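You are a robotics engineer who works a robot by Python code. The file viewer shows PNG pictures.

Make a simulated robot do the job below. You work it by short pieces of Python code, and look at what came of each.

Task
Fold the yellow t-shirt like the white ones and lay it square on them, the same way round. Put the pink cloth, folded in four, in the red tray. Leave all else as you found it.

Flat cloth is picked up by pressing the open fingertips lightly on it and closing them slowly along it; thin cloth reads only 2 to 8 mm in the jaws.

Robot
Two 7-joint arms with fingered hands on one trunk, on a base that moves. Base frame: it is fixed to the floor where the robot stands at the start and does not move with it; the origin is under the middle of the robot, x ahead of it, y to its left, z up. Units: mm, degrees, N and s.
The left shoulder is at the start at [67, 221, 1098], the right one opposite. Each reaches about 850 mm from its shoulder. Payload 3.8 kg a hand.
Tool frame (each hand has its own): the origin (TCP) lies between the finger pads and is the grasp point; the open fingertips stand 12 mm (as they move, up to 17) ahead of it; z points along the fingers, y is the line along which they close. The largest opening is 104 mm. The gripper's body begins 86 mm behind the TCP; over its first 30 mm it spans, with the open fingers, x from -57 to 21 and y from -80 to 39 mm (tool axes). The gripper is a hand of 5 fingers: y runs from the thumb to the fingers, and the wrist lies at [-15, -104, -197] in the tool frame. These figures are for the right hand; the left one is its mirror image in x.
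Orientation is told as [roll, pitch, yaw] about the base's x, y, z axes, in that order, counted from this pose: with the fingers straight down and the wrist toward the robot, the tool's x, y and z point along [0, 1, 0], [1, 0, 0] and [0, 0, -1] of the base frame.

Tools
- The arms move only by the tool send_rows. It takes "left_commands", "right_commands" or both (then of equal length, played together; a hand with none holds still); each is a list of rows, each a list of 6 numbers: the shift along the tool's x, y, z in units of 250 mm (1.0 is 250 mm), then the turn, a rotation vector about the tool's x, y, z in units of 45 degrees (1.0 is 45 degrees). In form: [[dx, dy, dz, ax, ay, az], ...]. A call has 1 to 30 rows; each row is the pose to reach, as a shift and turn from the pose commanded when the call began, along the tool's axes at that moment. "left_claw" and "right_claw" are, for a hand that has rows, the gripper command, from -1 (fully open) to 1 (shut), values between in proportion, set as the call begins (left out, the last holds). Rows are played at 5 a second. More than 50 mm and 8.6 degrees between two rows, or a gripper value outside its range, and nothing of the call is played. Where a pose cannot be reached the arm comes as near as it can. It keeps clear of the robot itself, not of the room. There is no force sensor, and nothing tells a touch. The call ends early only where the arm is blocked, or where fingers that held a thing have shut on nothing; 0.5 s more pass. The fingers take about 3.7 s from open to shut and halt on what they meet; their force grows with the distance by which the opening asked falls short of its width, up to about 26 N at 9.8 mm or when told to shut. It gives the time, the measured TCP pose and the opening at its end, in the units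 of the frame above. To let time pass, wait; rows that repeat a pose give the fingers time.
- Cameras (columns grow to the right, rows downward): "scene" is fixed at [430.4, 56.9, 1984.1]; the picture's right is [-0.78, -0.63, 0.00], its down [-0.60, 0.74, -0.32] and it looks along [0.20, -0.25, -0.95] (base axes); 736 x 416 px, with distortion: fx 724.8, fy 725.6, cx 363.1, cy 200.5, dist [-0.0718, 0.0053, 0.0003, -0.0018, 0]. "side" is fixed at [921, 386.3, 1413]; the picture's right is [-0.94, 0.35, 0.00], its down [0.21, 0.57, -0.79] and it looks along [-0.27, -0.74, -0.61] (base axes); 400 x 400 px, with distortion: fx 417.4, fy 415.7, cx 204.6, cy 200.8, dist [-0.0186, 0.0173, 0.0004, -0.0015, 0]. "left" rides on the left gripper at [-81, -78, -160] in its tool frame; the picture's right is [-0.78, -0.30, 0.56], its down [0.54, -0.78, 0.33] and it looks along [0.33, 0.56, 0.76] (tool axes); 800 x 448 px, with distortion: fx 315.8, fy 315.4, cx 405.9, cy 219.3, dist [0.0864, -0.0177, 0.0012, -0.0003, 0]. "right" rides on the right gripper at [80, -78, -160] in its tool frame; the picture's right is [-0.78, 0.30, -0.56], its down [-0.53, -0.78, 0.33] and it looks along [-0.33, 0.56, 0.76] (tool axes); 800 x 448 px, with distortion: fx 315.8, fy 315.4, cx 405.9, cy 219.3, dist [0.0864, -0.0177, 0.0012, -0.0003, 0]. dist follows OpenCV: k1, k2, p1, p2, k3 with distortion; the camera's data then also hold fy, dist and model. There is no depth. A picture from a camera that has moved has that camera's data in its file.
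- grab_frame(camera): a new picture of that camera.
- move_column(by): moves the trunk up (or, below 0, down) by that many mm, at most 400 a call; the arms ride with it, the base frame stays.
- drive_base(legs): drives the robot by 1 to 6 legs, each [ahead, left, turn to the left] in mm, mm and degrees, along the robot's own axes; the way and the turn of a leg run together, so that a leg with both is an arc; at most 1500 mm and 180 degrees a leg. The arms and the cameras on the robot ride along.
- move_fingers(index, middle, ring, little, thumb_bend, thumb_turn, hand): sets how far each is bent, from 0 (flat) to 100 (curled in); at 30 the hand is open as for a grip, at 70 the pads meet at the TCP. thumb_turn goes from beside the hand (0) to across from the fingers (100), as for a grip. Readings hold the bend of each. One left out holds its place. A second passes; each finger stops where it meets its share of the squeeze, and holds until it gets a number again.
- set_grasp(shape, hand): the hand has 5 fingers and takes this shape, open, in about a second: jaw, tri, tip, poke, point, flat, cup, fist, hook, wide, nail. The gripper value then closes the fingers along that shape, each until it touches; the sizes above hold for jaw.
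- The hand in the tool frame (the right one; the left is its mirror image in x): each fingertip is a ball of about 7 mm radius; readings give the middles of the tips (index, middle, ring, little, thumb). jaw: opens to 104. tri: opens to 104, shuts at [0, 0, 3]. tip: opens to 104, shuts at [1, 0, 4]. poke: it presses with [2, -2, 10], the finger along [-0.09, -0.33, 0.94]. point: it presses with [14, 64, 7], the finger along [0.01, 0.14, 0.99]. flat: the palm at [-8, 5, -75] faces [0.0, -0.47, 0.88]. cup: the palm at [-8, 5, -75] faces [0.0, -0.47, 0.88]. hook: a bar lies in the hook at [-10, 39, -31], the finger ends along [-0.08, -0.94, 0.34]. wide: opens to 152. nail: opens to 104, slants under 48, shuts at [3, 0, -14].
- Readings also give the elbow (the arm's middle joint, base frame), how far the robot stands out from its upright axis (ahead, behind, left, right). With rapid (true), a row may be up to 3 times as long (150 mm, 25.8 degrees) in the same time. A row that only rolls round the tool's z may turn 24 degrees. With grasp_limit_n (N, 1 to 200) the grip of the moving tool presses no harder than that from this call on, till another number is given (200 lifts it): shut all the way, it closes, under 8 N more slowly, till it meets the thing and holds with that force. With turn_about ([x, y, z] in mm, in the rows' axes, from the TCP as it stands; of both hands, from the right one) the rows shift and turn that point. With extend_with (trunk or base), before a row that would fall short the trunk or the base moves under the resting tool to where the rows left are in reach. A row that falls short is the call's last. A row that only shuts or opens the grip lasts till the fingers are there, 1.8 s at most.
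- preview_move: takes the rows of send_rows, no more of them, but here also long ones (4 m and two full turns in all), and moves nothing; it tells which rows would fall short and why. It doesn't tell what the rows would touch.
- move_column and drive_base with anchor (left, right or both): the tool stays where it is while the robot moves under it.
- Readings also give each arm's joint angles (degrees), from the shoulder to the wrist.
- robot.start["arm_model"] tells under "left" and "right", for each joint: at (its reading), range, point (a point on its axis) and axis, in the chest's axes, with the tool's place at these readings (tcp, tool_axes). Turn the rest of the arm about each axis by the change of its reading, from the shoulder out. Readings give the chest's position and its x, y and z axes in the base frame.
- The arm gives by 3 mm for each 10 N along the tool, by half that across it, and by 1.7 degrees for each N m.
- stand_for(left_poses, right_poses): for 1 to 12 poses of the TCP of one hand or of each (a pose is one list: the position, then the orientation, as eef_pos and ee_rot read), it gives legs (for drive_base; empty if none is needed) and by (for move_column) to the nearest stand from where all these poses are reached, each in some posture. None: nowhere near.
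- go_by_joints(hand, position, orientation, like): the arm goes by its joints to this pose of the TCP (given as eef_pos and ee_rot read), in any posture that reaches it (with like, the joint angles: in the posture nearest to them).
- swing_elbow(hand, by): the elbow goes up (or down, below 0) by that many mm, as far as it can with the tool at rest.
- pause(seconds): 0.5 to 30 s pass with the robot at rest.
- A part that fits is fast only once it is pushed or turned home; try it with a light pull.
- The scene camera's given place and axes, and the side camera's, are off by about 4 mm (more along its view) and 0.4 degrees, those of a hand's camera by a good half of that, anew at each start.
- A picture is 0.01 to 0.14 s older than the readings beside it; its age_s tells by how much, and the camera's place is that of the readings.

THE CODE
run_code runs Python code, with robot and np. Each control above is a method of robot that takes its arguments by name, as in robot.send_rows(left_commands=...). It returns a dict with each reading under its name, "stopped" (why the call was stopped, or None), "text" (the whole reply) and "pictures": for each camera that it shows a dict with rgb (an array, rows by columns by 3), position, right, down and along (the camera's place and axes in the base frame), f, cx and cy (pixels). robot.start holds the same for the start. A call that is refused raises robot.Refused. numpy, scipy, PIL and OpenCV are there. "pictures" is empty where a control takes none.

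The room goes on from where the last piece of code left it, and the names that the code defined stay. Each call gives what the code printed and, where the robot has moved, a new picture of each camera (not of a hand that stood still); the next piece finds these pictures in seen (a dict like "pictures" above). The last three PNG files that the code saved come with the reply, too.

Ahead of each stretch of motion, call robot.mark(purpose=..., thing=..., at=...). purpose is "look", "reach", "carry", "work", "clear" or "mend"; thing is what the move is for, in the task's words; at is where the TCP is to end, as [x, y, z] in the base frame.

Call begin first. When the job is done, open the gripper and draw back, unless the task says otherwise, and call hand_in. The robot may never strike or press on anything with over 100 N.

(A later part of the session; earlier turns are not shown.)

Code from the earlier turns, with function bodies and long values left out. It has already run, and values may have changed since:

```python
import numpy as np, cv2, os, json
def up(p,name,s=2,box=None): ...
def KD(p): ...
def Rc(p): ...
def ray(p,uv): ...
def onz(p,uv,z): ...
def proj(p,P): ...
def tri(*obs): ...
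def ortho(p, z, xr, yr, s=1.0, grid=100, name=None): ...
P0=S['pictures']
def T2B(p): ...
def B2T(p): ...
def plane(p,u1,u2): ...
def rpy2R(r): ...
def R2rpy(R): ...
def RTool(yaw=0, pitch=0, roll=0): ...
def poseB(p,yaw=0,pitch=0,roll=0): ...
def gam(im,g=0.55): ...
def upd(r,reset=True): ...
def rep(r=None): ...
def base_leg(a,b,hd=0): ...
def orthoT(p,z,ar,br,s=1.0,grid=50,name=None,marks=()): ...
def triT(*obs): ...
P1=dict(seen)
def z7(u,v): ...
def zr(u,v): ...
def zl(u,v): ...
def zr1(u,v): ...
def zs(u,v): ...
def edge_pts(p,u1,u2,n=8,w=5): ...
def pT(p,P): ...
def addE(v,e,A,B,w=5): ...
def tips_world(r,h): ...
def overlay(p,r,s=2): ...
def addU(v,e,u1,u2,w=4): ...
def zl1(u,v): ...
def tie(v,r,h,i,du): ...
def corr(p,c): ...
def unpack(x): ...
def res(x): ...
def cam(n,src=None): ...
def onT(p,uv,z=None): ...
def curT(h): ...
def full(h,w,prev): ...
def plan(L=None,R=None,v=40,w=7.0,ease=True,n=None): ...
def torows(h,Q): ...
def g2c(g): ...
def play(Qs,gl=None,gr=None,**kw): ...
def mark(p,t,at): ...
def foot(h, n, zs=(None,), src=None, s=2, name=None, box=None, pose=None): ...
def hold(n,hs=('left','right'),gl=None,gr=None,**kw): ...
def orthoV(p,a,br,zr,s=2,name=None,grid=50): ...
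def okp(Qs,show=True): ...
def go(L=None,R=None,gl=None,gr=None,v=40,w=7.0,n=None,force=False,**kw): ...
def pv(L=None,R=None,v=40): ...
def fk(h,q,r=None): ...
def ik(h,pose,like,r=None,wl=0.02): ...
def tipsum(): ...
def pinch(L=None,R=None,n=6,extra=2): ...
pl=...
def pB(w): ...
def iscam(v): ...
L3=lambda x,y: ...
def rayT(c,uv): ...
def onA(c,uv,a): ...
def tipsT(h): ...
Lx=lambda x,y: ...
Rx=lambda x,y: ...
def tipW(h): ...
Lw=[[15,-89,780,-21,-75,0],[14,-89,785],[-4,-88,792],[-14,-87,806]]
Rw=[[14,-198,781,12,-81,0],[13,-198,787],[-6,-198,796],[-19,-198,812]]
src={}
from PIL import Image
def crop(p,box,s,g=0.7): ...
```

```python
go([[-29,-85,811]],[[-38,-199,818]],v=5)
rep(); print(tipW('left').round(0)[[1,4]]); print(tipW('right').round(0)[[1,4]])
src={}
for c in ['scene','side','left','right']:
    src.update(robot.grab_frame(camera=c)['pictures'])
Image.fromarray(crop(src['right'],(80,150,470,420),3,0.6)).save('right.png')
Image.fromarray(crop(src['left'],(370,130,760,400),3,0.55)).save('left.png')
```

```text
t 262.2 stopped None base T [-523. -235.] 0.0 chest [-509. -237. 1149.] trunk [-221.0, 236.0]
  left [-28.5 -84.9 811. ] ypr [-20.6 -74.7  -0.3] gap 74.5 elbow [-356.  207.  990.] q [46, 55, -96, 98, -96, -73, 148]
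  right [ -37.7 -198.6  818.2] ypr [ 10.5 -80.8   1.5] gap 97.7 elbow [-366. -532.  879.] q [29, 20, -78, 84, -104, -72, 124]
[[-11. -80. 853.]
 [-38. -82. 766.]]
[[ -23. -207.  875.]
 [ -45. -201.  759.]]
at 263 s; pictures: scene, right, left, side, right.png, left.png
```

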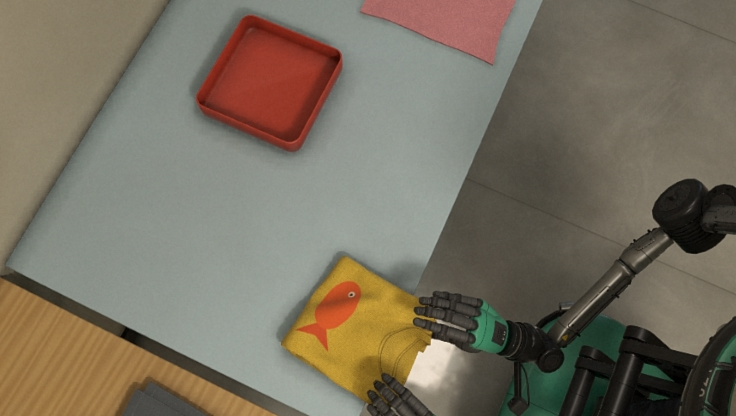

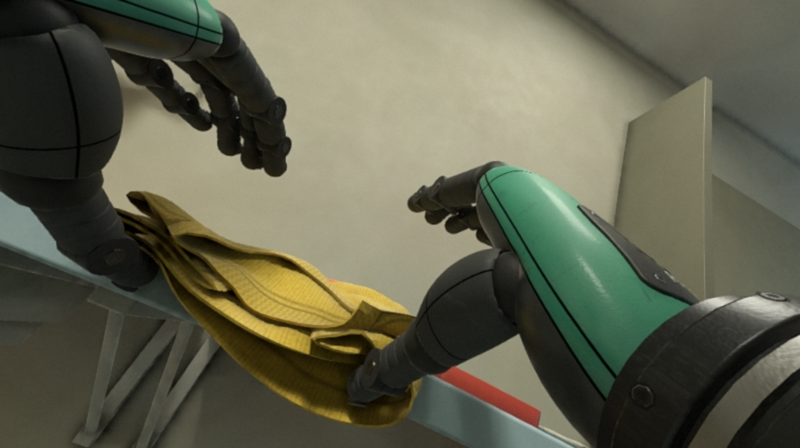

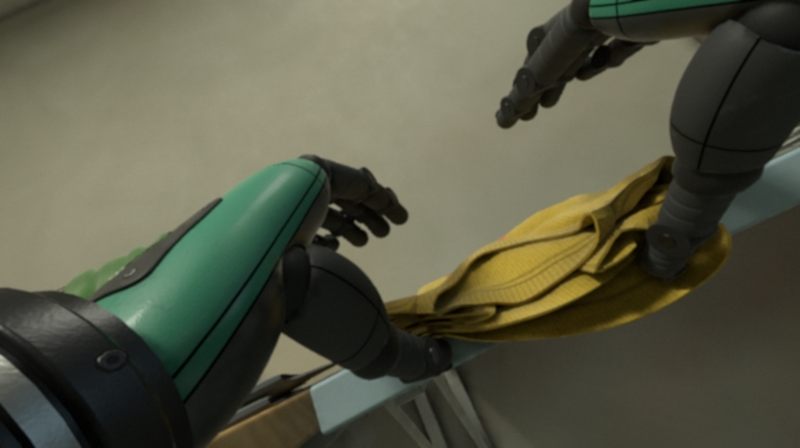

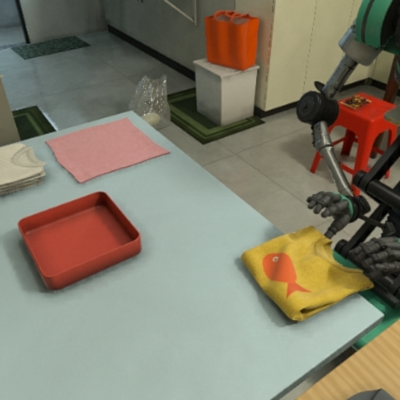

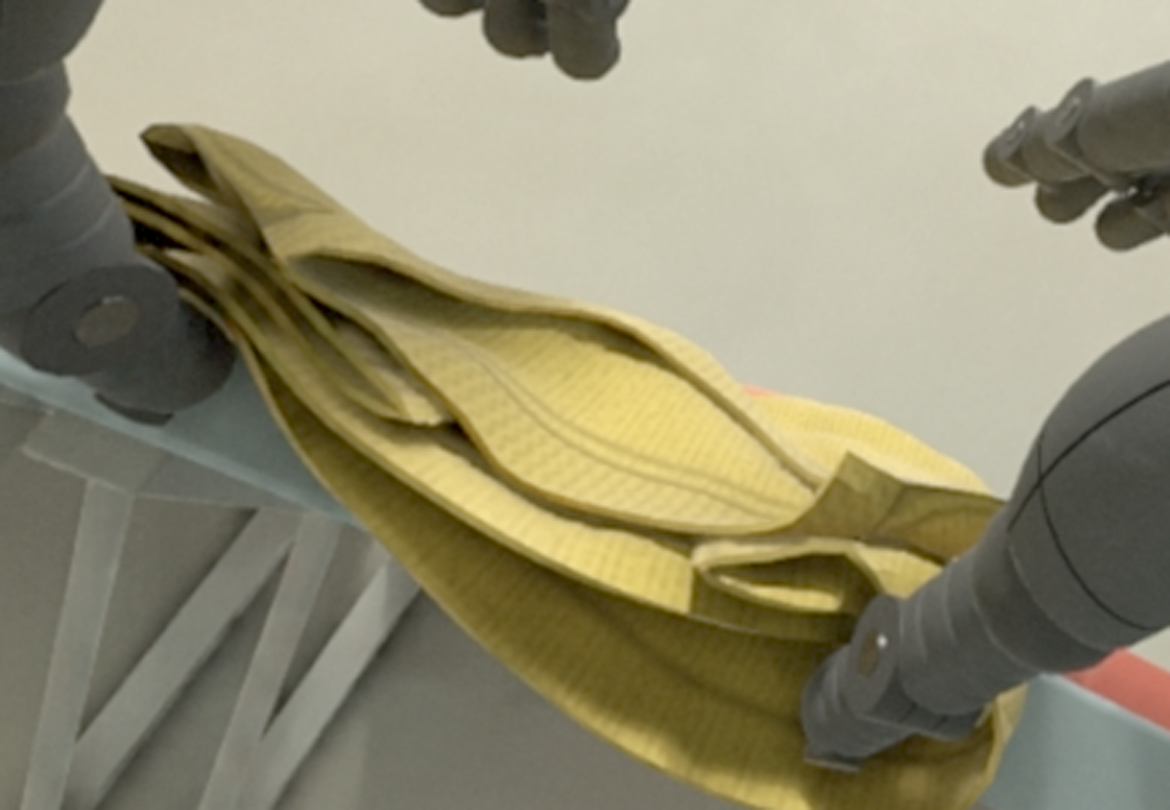

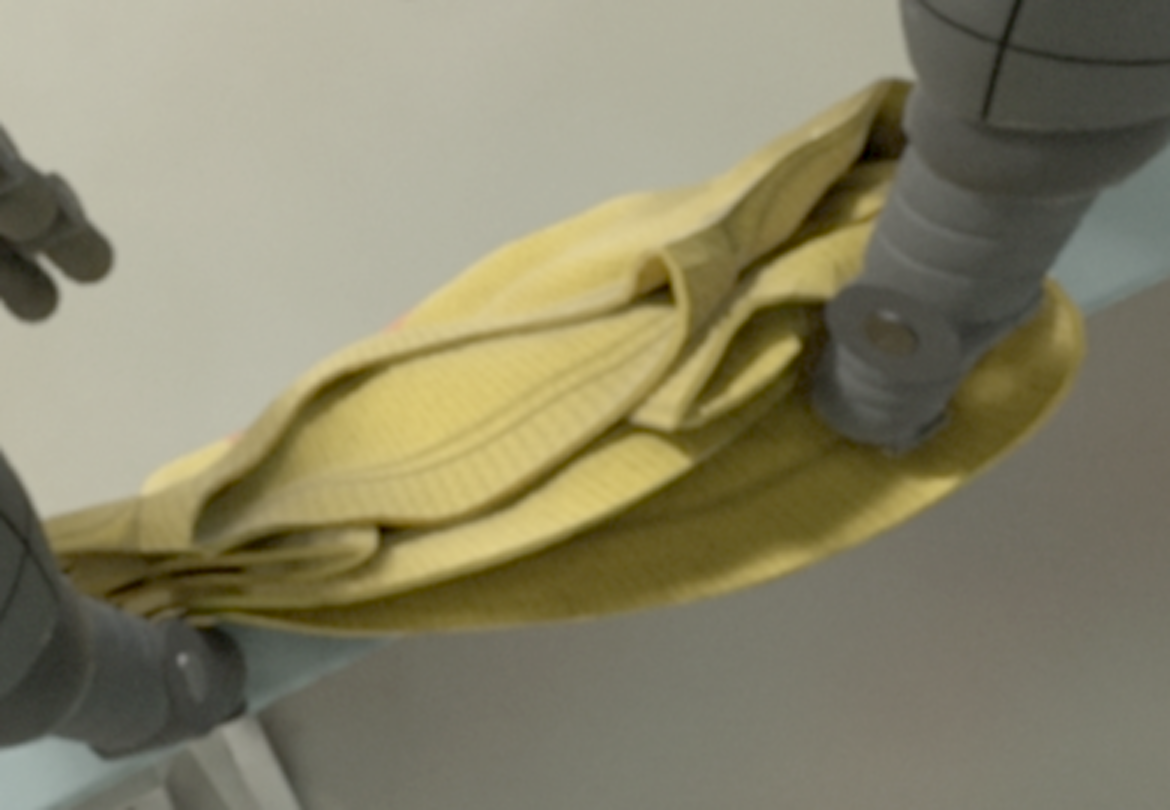

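```python
Q=plan([[-29,-85,811]],[[-39,-199,816]],n=7,ease=False); play(Q,gl=36,gr=36)
rep(); print(tipW('left').round(0)[[1,4]]); print(tipW('right').round(0)[[1,4]])
go([[-13,-87,812]],[[-24,-199,814]],v=5)
rep(); print(tipW('left').round(0)[[1,4]]); print(tipW('right').round(0)[[1,4]])
src={}
for c in ['scene','side','left','right']:
    src.update(robot.grab_frame(camera=c)['pictures'])
Image.fromarray(crop(src['right'],(80,100,470,420),3,0.6)).save('right.png')
Image.fromarray(crop(src['left'],(370,100,760,400),3,0.55)).save('left.png')
orthoT(cam('scene',src),800,(-80,260),(-320,0),3.0,grid=20,name='o1.png')
```

```text
t 268.1 stopped None base T [-523. -235.] 0.0 chest [-509. -237. 1149.] trunk [-221.0, 236.0]
  left [-28.4 -85.  811. ] ypr [-20.7 -74.7  -0.2] gap 36.1 elbow [-356.  207.  990.] q [46, 55, -96, 98, -96, -73, 148]
  right [ -39.1 -198.6  816.1] ypr [ 10.5 -80.9   1.5] gap 36.9 elbow [-366. -531.  879.] q [28, 20, -78, 84, -104, -72, 125]
[[-15. -78. 834.]
 [-33. -84. 785.]]
[[ -30. -209.  841.]
 [ -40. -199.  790.]]
t 269.4 stopped None base T [-523. -235.] 0.0 chest [-509. -237. 1149.] trunk [-221.0, 236.0]
  left [-12.8 -86.9 811.6] ypr [-20.6 -74.7  -0.3] gap 36.1 elbow [-348.  202.  988.] q [47, 54, -96, 96, -95, -72, 149]
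  right [ -23.5 -199.   813.4] ypr [ 10.4 -80.8   1.6] gap 36.9 elbow [-359. -526.  880.] q [30, 19, -77, 81, -104, -71, 126]
[[  1. -80. 835.]
 [-17. -86. 786.]]
[[ -15. -209.  839.]
 [ -25. -199.  788.]]
at 270 s; pictures: scene, right, left, side, right.png, left.png, o1.png
```

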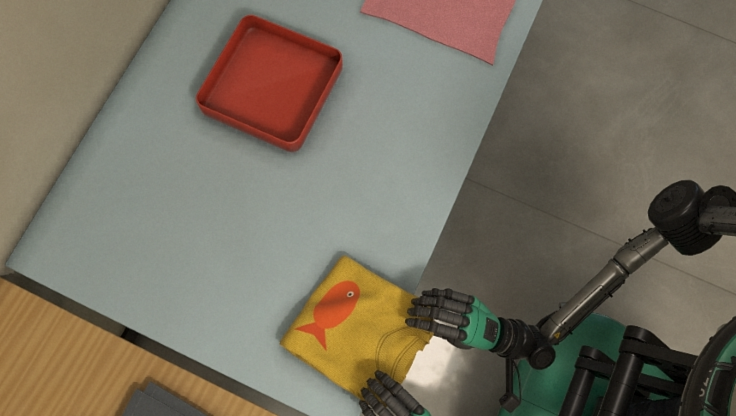

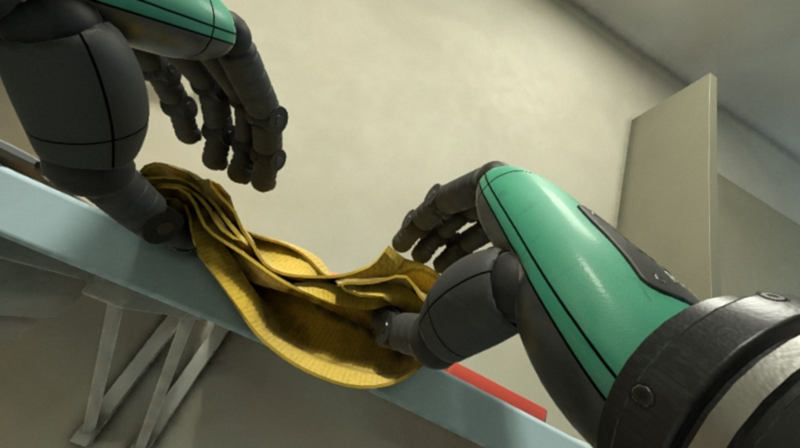

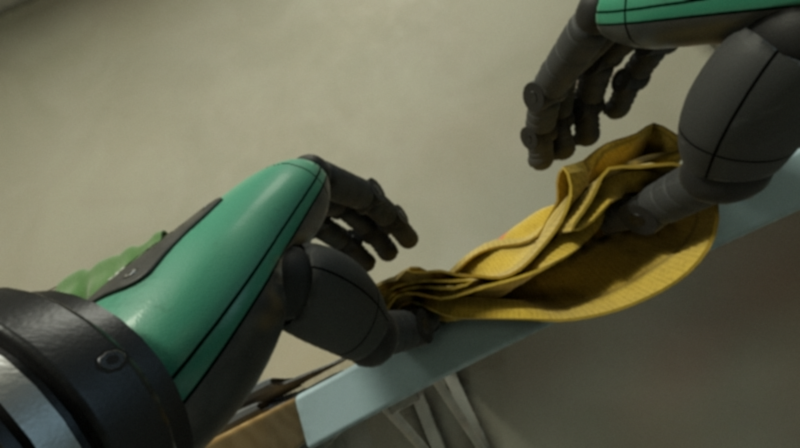

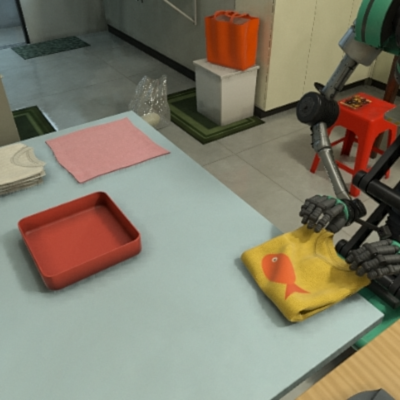

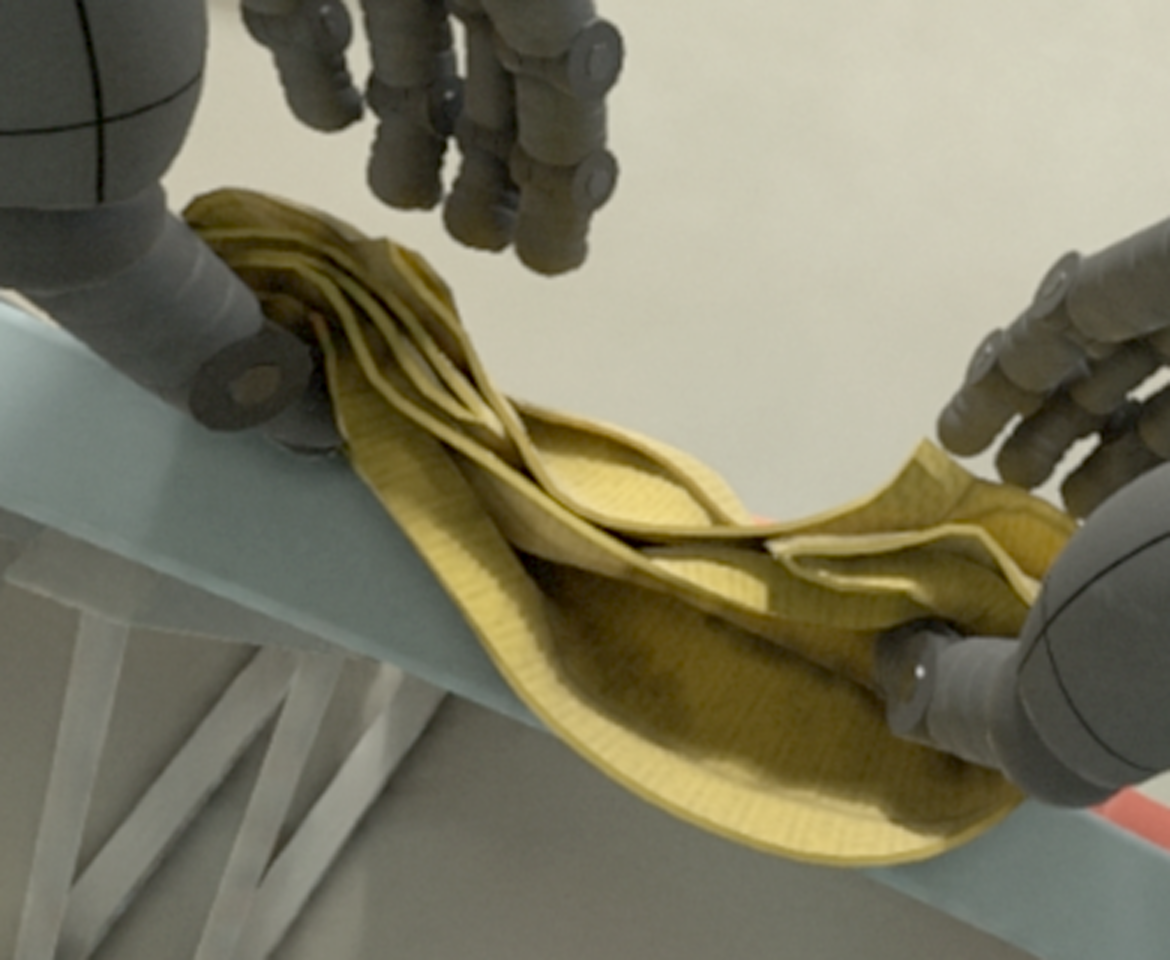

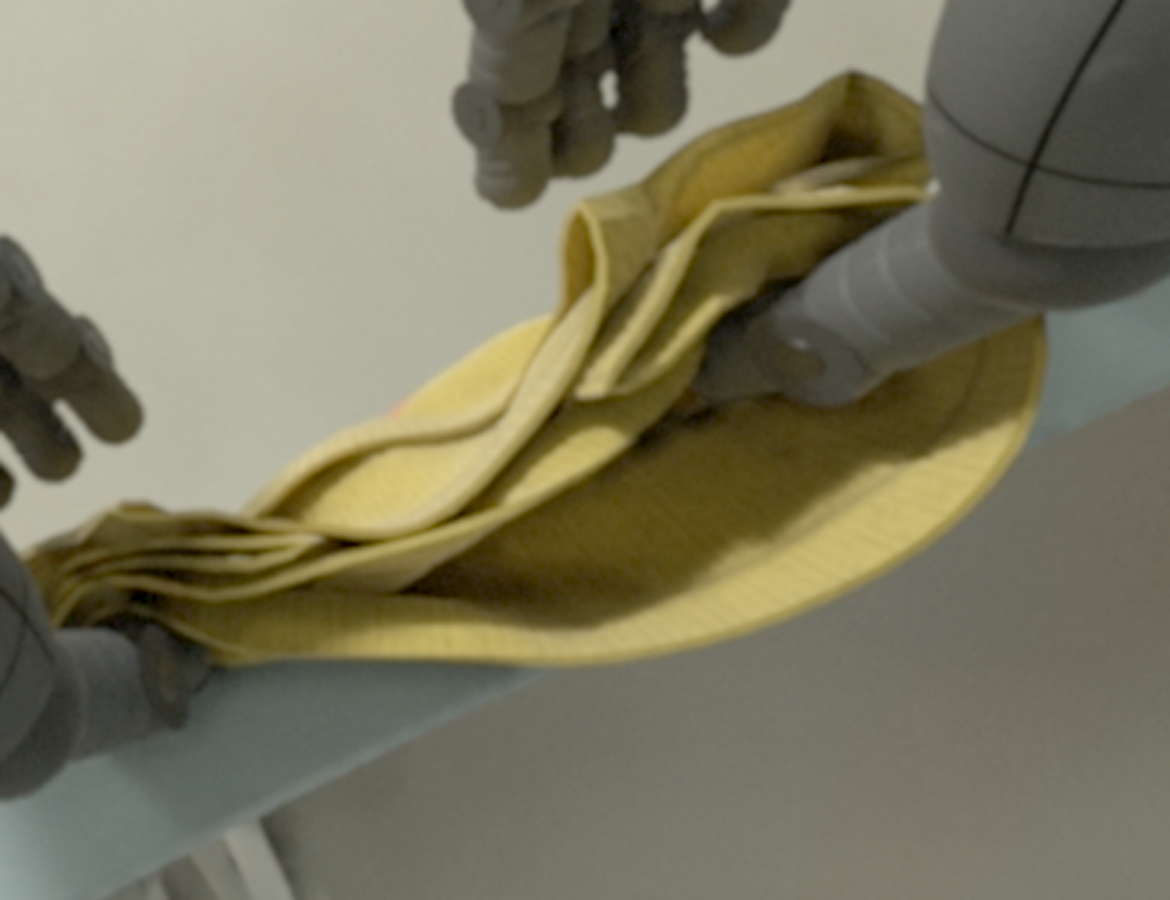

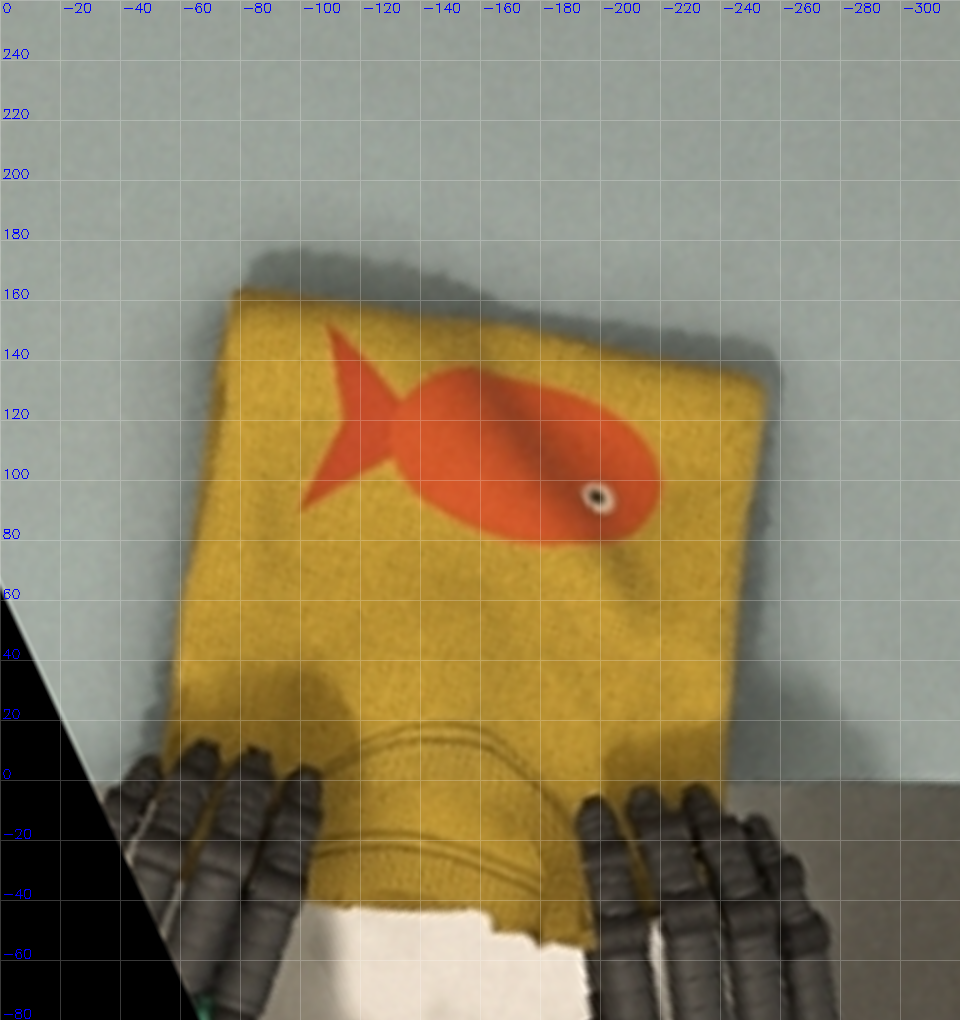

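```python
pinch(L=[[-14,-86,806]],R=[[-26,-200,807]],n=7)
rep(); tipsum()
src={}
for c in ['scene','side','left','right']:
    src.update(robot.grab_frame(camera=c)['pictures'])
Image.fromarray(crop(src['right'],(80,100,470,420),3,0.6)).save('right.png')
Image.fromarray(crop(src['left'],(370,100,760,400),3,0.55)).save('left.png')
orthoT(cam('scene',src),800,(-80,260),(-320,0),3.0,grid=20,name='o1.png')
```

```text
t 272.6 stopped None base T [-523. -235.] 0.0 chest [-509. -237. 1149.] trunk [-221.0, 236.0]
  left [-14.3 -86.4 805.6] ypr [-20.6 -74.7  -0.3] gap 0.0 elbow [-349.  200.  985.] q [46, 53, -96, 95, -96, -72, 150]
  right [ -25.4 -199.7  806.8] ypr [ 10.6 -80.8   1.5] gap 0.0 elbow [-359. -525.  879.] q [30, 19, -78, 80, -104, -72, 127]
   left idx-thumb 18.2 mid-thumb 19.2 dz -0.4 [68.0, 70.0, 72.0, 72.0, 70.0, 100.0]
   right idx-thumb 20.2 mid-thumb 21.0 dz -0.2 [70.0, 70.0, 72.0, 72.0, 70.0, 100.0]
at 273 s; pictures: scene, right, left, side, right.png, left.png, o1.png
```

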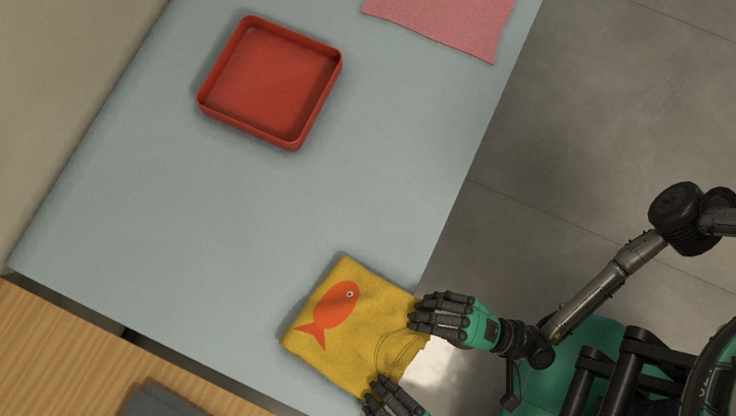

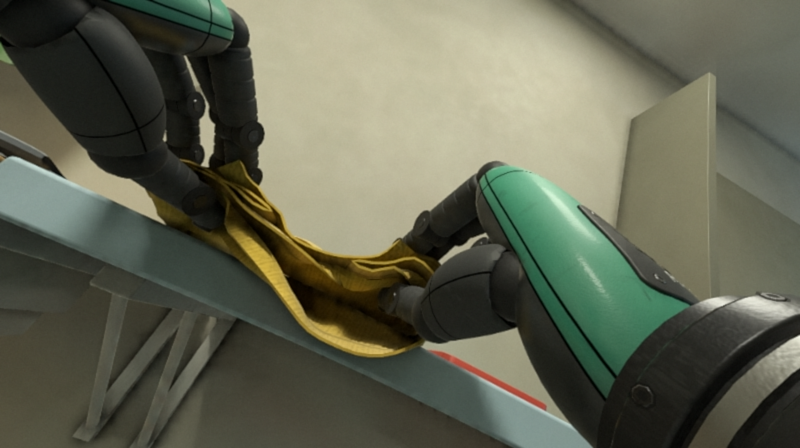

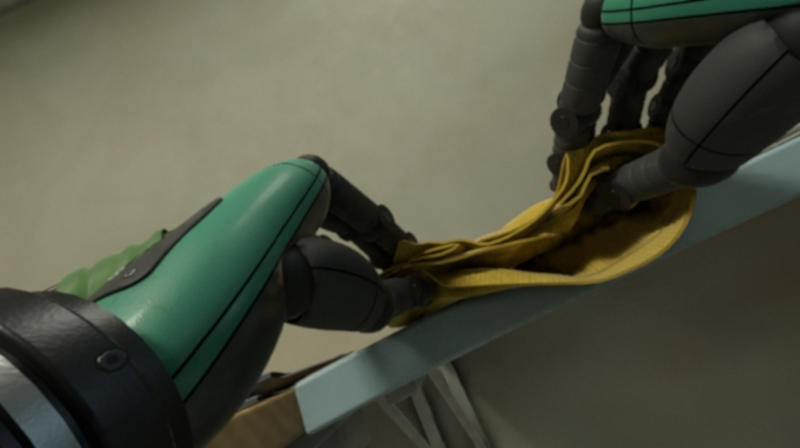

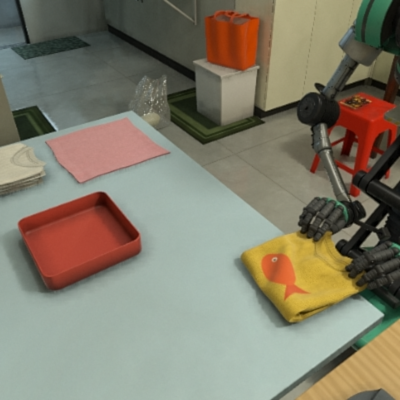

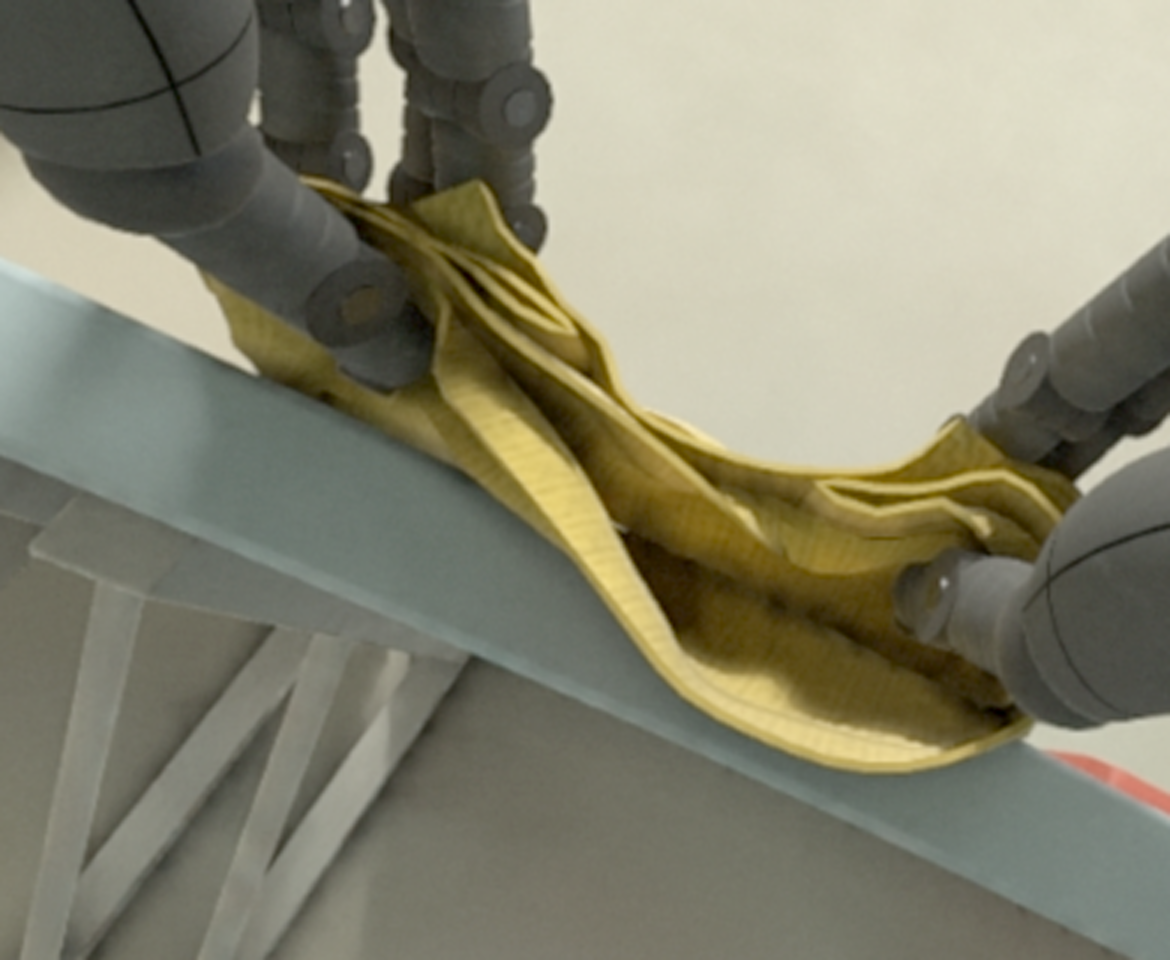

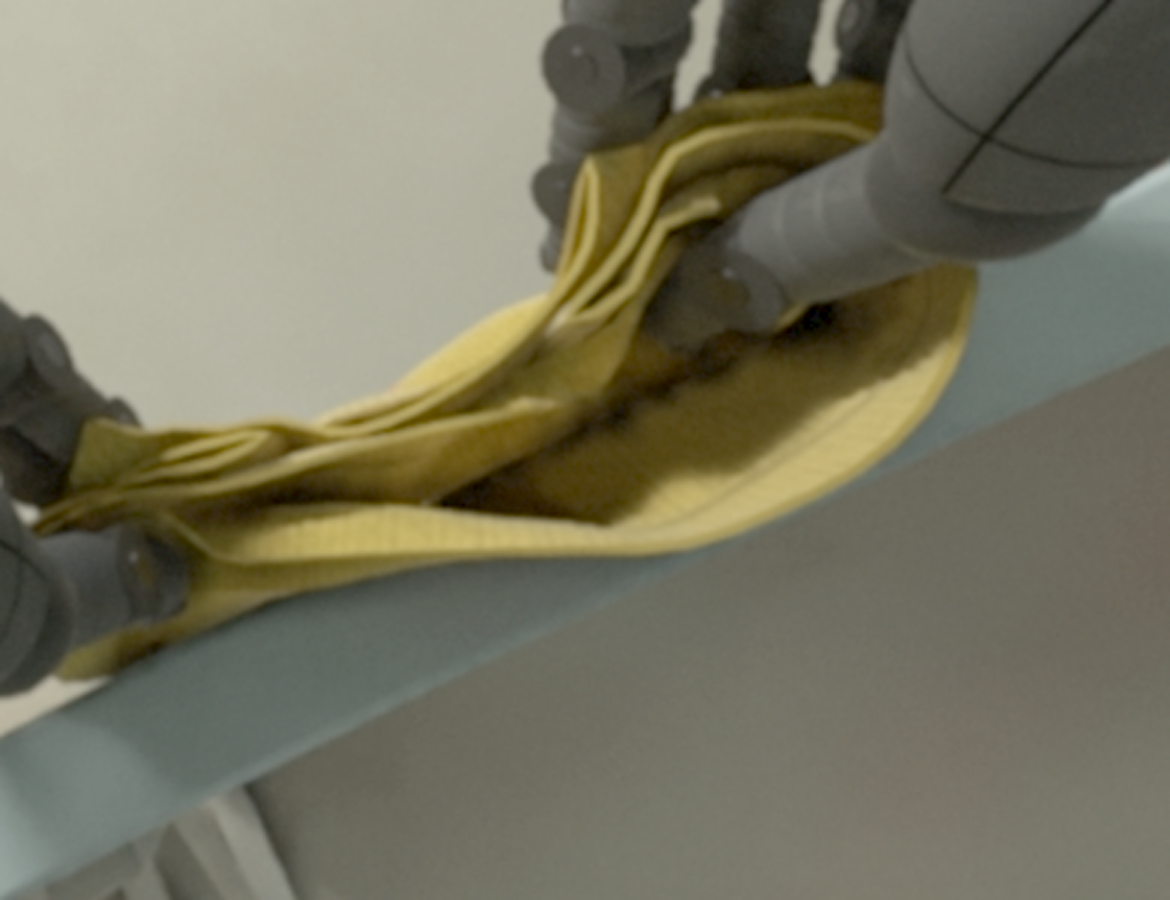

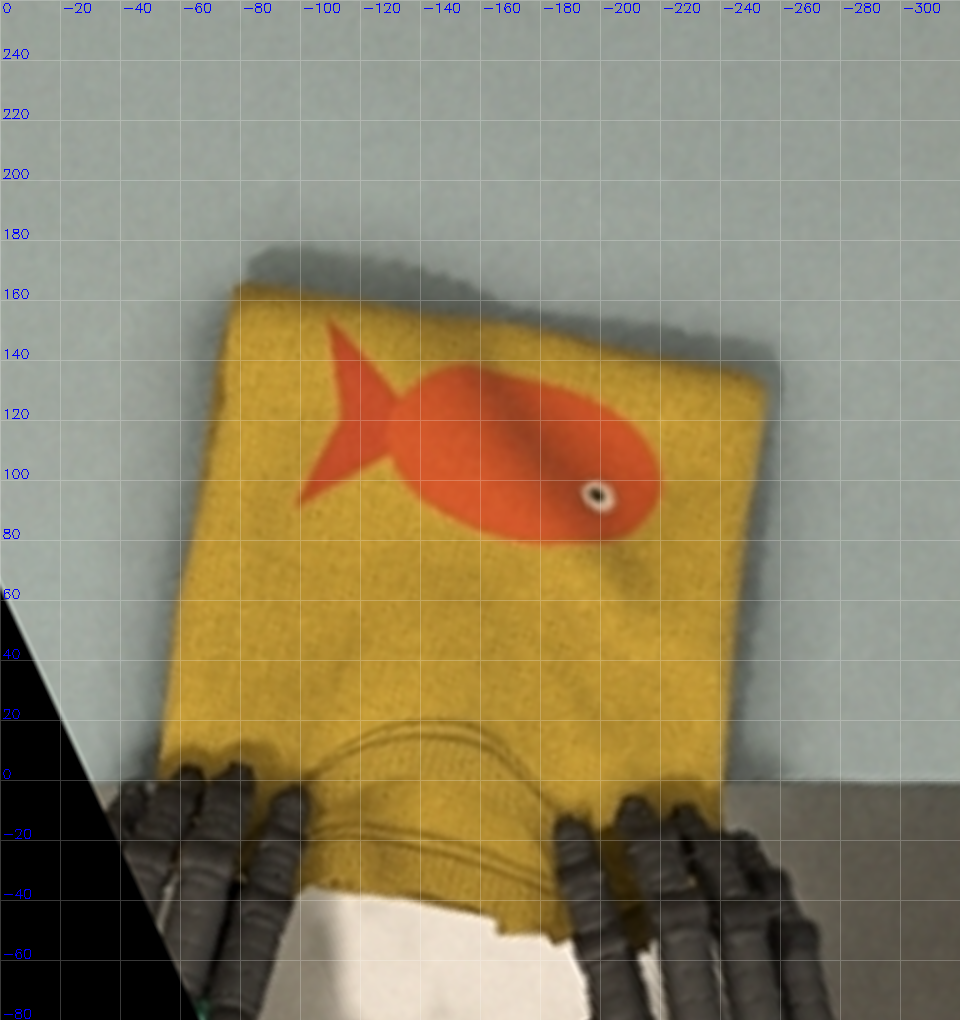

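```python
def two(a,b,z,phi,pitch,inc,half=57.2,du=5.5,yl=-12.0,yr=19.0):
    # inc: angle of cloth below horizontal at the hands; R hand sits du farther along the cloth
    c,s=np.cos(np.radians(phi)),np.sin(np.radians(phi)); u=np.array([c,s,0]); v=np.array([-s,c,0])
    d=u*np.cos(np.radians(inc))-np.array([0,0,1])*np.sin(np.radians(inc))
    M=np.array([a,b,z],float)
    return list(M+v*half-d*du/2)+[phi+yl,pitch,0], list(M-v*half+d*du/2)+[phi+yr,pitch,0]
def go2(W,**kw):
    P=[two(*w) for w in W]; return go([p[0] for p in P],[p[1] for p in P],**kw)
print(np.round(two(-20,-143,806,-8.7,-78,0)))
mark('carry','yellow t-shirt, onto the white ones',[410,-855,830])
go2([(-12,-144,860,-7.5,-70,20),(35,-152,932,-4,-63,50),(95,-162,988,-1,-60,75),(125,-185,1040,0,-60,90)],v=[14,20,22,22])
rep(); tipsum()
src={}
for c in ['scene','side','left','right']:
    src.update(robot.grab_frame(camera=c)['pictures'])
up(src['side'],'side.png',4,box=(150,80,400,360))
```

```text
[[ -14.  -86.  806.  -21.  -78.    0.]
 [ -26. -200.  806.   10.  -78.    0.]]
t 276.8 stopped None base T [-523. -235.] 0.0 chest [-508. -237. 1148.] trunk [-221.0, 236.0]
  left [ 125.6 -128.1 1042.4] ypr [-12.3 -59.8   0.1] gap 0.0 elbow [-282.  200. 1075.] q [77, 53, -81, 113, -26, -48, 100]
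  right [ 125.3 -243.  1037.2] ypr [ 19.  -60.2   0.2] gap 0.0 elbow [-269. -592.  975.] q [55, 32, -56, 106, -26, -39, 75]
   left idx-thumb 17.3 mid-thumb 19.6 dz -0.3 [68.0, 69.0, 72.0, 72.0, 70.0, 100.0]
   right idx-thumb 18.8 mid-thumb 19.4 dz -0.0 [70.0, 70.0, 72.0, 72.0, 69.0, 100.0]
at 278 s; pictures: scene, right, left, side, side.png
```

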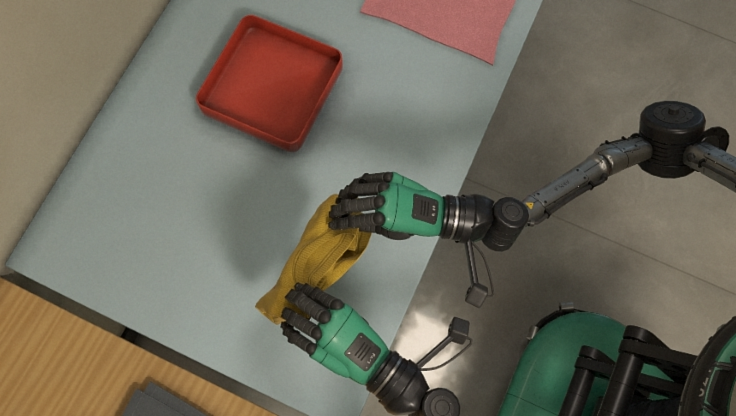

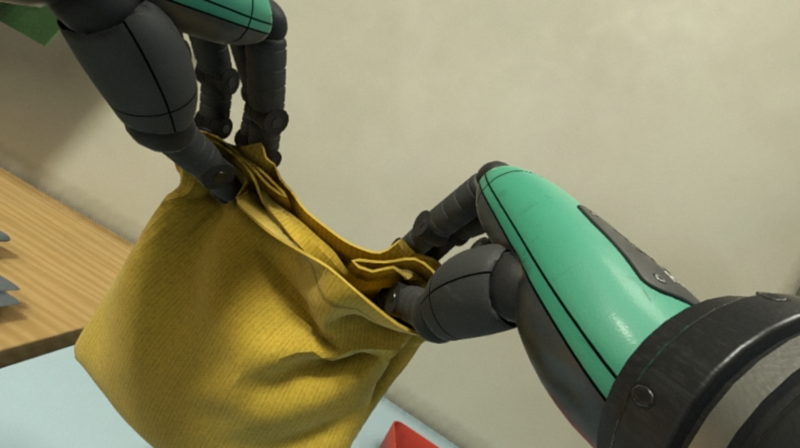

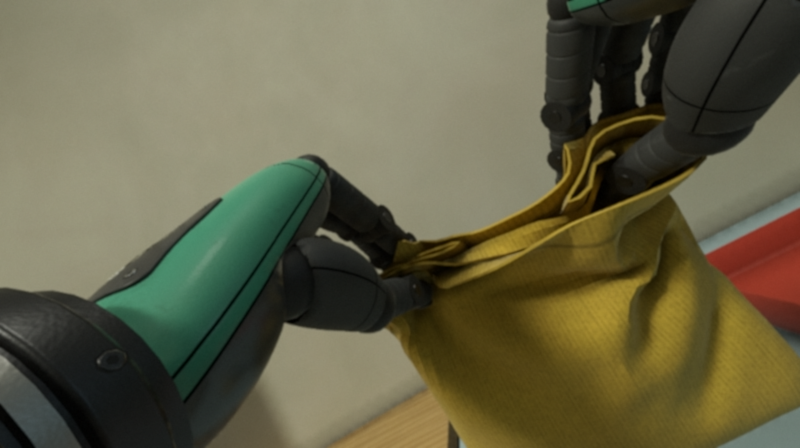

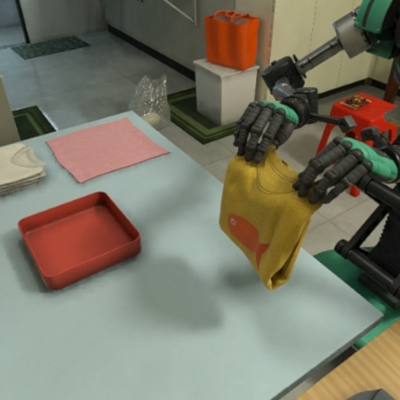

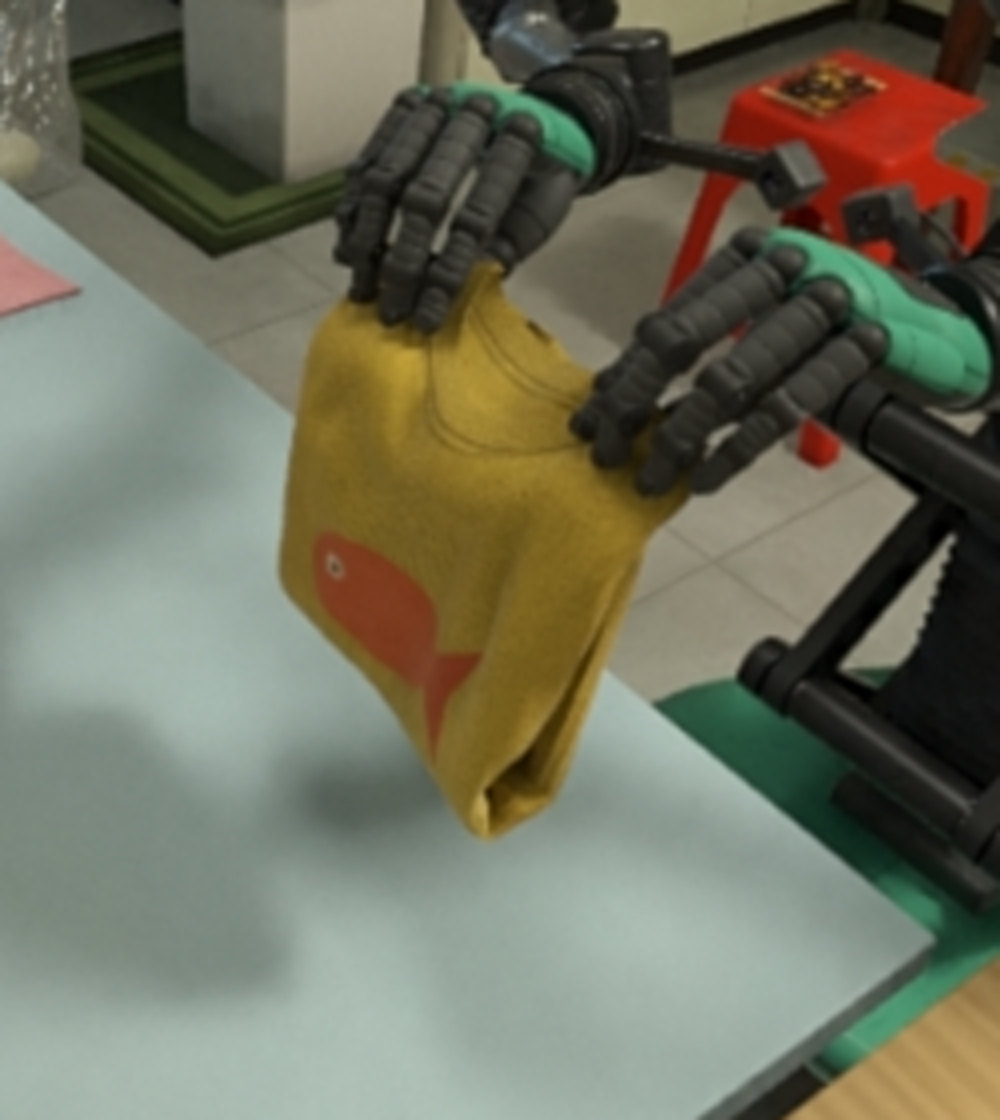

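```python
cl=cam('left',src); cr=cam('right',src); cs=cam('side',src); cc=cam('scene',src)
S=lambda x,y:(150+x/4,80+y/4)
print('bottom left front',triT((cs,S(480,835)),(cc,(256,306))))
print('bottom left back',triT((cs,S(550,800)),(cr,(76,352))), triT((cs,S(490,838)),(cr,(76,358))))
print('bottom right',triT((cs,S(283,585)),(cc,(334,196))))
up(src['scene'],'s0.png',6,box=(235,170,400,345))
import cv2
def projT(c,P):
    P=np.atleast_2d(P); D=np.array([T2B(p) for p in P])-np.array(c['position'])
    X=np.c_[D@np.array(c['right']),D@np.array(c['down']),D@np.array(c['along'])]
    K=np.array([[c['f'],0,c['cx']],[0,c.get('fy',c['f']),c['cy']],[0,0,1.]])
    uv,_=cv2.projectPoints(X,np.zeros(3),np.zeros(3),K,np.array(c['dist'],float)); return uv[:,0]
W=np.array([[360,-763,812],[360,-950,812],[588,-950,812],[588,-763,812]],float)
for da,db in [(0,-300),(150,-300),(250,-300),(250,-400),(250,-500),(100,-620),(250,-620)]:
    print(da,db,'L',projT(cl,W-[da,db,0]).round(0).tolist(),'R',projT(cr,W-[da,db,0]).round(0).tolist())
```

```text
bottom left front (array([ 204., -103.,  891.]), [5.1, 5.1])
bottom left back (array([167., -94., 893.]), [0.4, 0.4]) (array([188., -94., 879.]), [8.2, 8.2])
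bottom right (array([ 168., -306.,  868.]), [18.4, 18.4])
0 -300 L [[836.0, 269.0], [1030.0, 168.0], [796.0, 190.0], [680.0, 249.0]] R [[445.0, 522.0], [581.0, 615.0], [506.0, 473.0], [422.0, 418.0]]
150 -300 L [[1079.0, 300.0], [478.0, 216.0], [928.0, 177.0], [763.0, 260.0]] R [[485.0, 702.0], [692.0, 818.0], [547.0, 550.0], [435.0, 475.0]]
250 -300 L [[-1212.0, 31.0], [-68395.0, 6735.0], [1060.0, 165.0], [862.0, 272.0]] R [[535.0, 911.0], [459.0, 330.0], [593.0, 637.0], [449.0, 539.0]]
250 -400 L [[915.0, 386.0], [-11357.0, 196.0], [960.0, 224.0], [755.0, 322.0]] R [[361.0, 867.0], [613.0, 806.0], [515.0, 585.0], [375.0, 490.0]]
250 -500 L [[981.0, 603.0], [-644.0, 76.0], [848.0, 279.0], [659.0, 366.0]] R [[166.0, 762.0], [516.0, 912.0], [439.0, 533.0], [301.0, 442.0]]
100 -620 L [[585.0, 470.0], [804.0, 373.0], [638.0, 301.0], [527.0, 358.0]] R [[163.0, 428.0], [341.0, 537.0], [361.0, 407.0], [263.0, 346.0]]
250 -620 L [[721.0, 736.0], [1018.0, 475.0], [722.0, 337.0], [557.0, 416.0]] R [[-68.0, 618.0], [297.0, 836.0], [350.0, 474.0], [212.0, 388.0]]
at 278 s; pictures: s0.png
```

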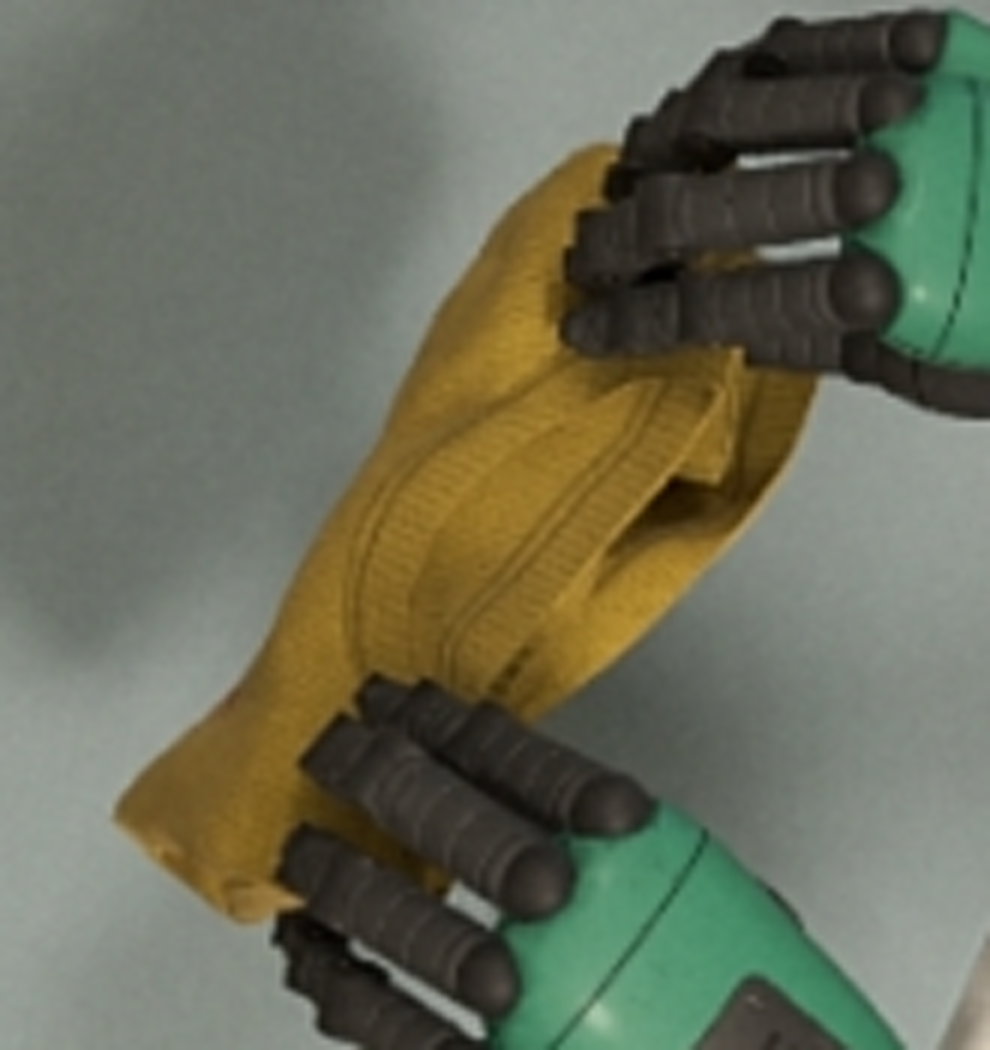

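```python
def onB(c,uv,b):
    p0,d=rayT(c,uv); return p0+d*(b-p0[1])/d[1]
print('bottom right',onB(cs,S(283,585),-272).round(0),'eye',onB(cs,S(335,567),-225).round(0),'tail',onB(cs,S(435,760),-125).round(0))
def vcam(h,w):
    # virtual hand camera for pose w, from the present one
    c=dict(cam(h,src)); c0=curT(h); R0=RTool(*c0[3:]); p0=T2B(c0[:3]); R1=RTool(*w[3:]); p1=T2B(w[:3]); D=R1@R0.T
    c['position']=p1+D@(np.array(c['position'])-p0)
    for k in ['right','down','along']: c[k]=D@np.array(c[k])
    return c
for pt in (-60,-45,-35,-25):
    L,R=two(530,-855,1000,0,pt,90)
    print(pt,'L',projT(vcam('left',L),W).round(0).tolist(),'R',projT(vcam('right',R),W).round(0).tolist())
ims=[crop(P0['right'],(480,75,600,165),7,0.9),crop(pl['left'],(120,80,240,170),7,0.9)]
ims2=[crop(P0['side'],(0,120,120,210),7,0.9),crop(P1['right'],(440,215,560,305),7,0.9)]
Image.fromarray(np.vstack([np.hstack(ims),np.hstack(ims2)])).save('o1.png')
```

```text
bottom right [ 173. -272.  884.] eye [ 180. -225.  932.] tail [ 204. -125.  912.]
-60 L [[-65805962.0, -295691705.0], [1548776.0, 854874.0], [806.0, 410.0], [528.0, 533.0]] R [[6975007250891.0, -3197194763412.0], [1909513044.0, -6462486195.0], [296.0, 541.0], [55.0, 399.0]]
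-45 L [[-2354.0, -7446.0], [-279286.0, -154186.0], [725.0, 332.0], [512.0, 449.0]] R [[27126.0, -12102.0], [5282.0, -11109.0], [309.0, 459.0], [123.0, 326.0]]
-35 L [[555.0, 567.0], [-4409.0, -2329.0], [684.0, 291.0], [500.0, 405.0]] R [[1184.0, -121.0], [322.0, 386.0], [319.0, 415.0], [158.0, 287.0]]
-25 L [[720.0, 841.0], [780.0, 409.0], [651.0, 255.0], [487.0, 367.0]] R [[-194.0, 469.0], [53.0, 828.0], [330.0, 378.0], [187.0, 253.0]]
at 278 s; pictures: o1.png
```

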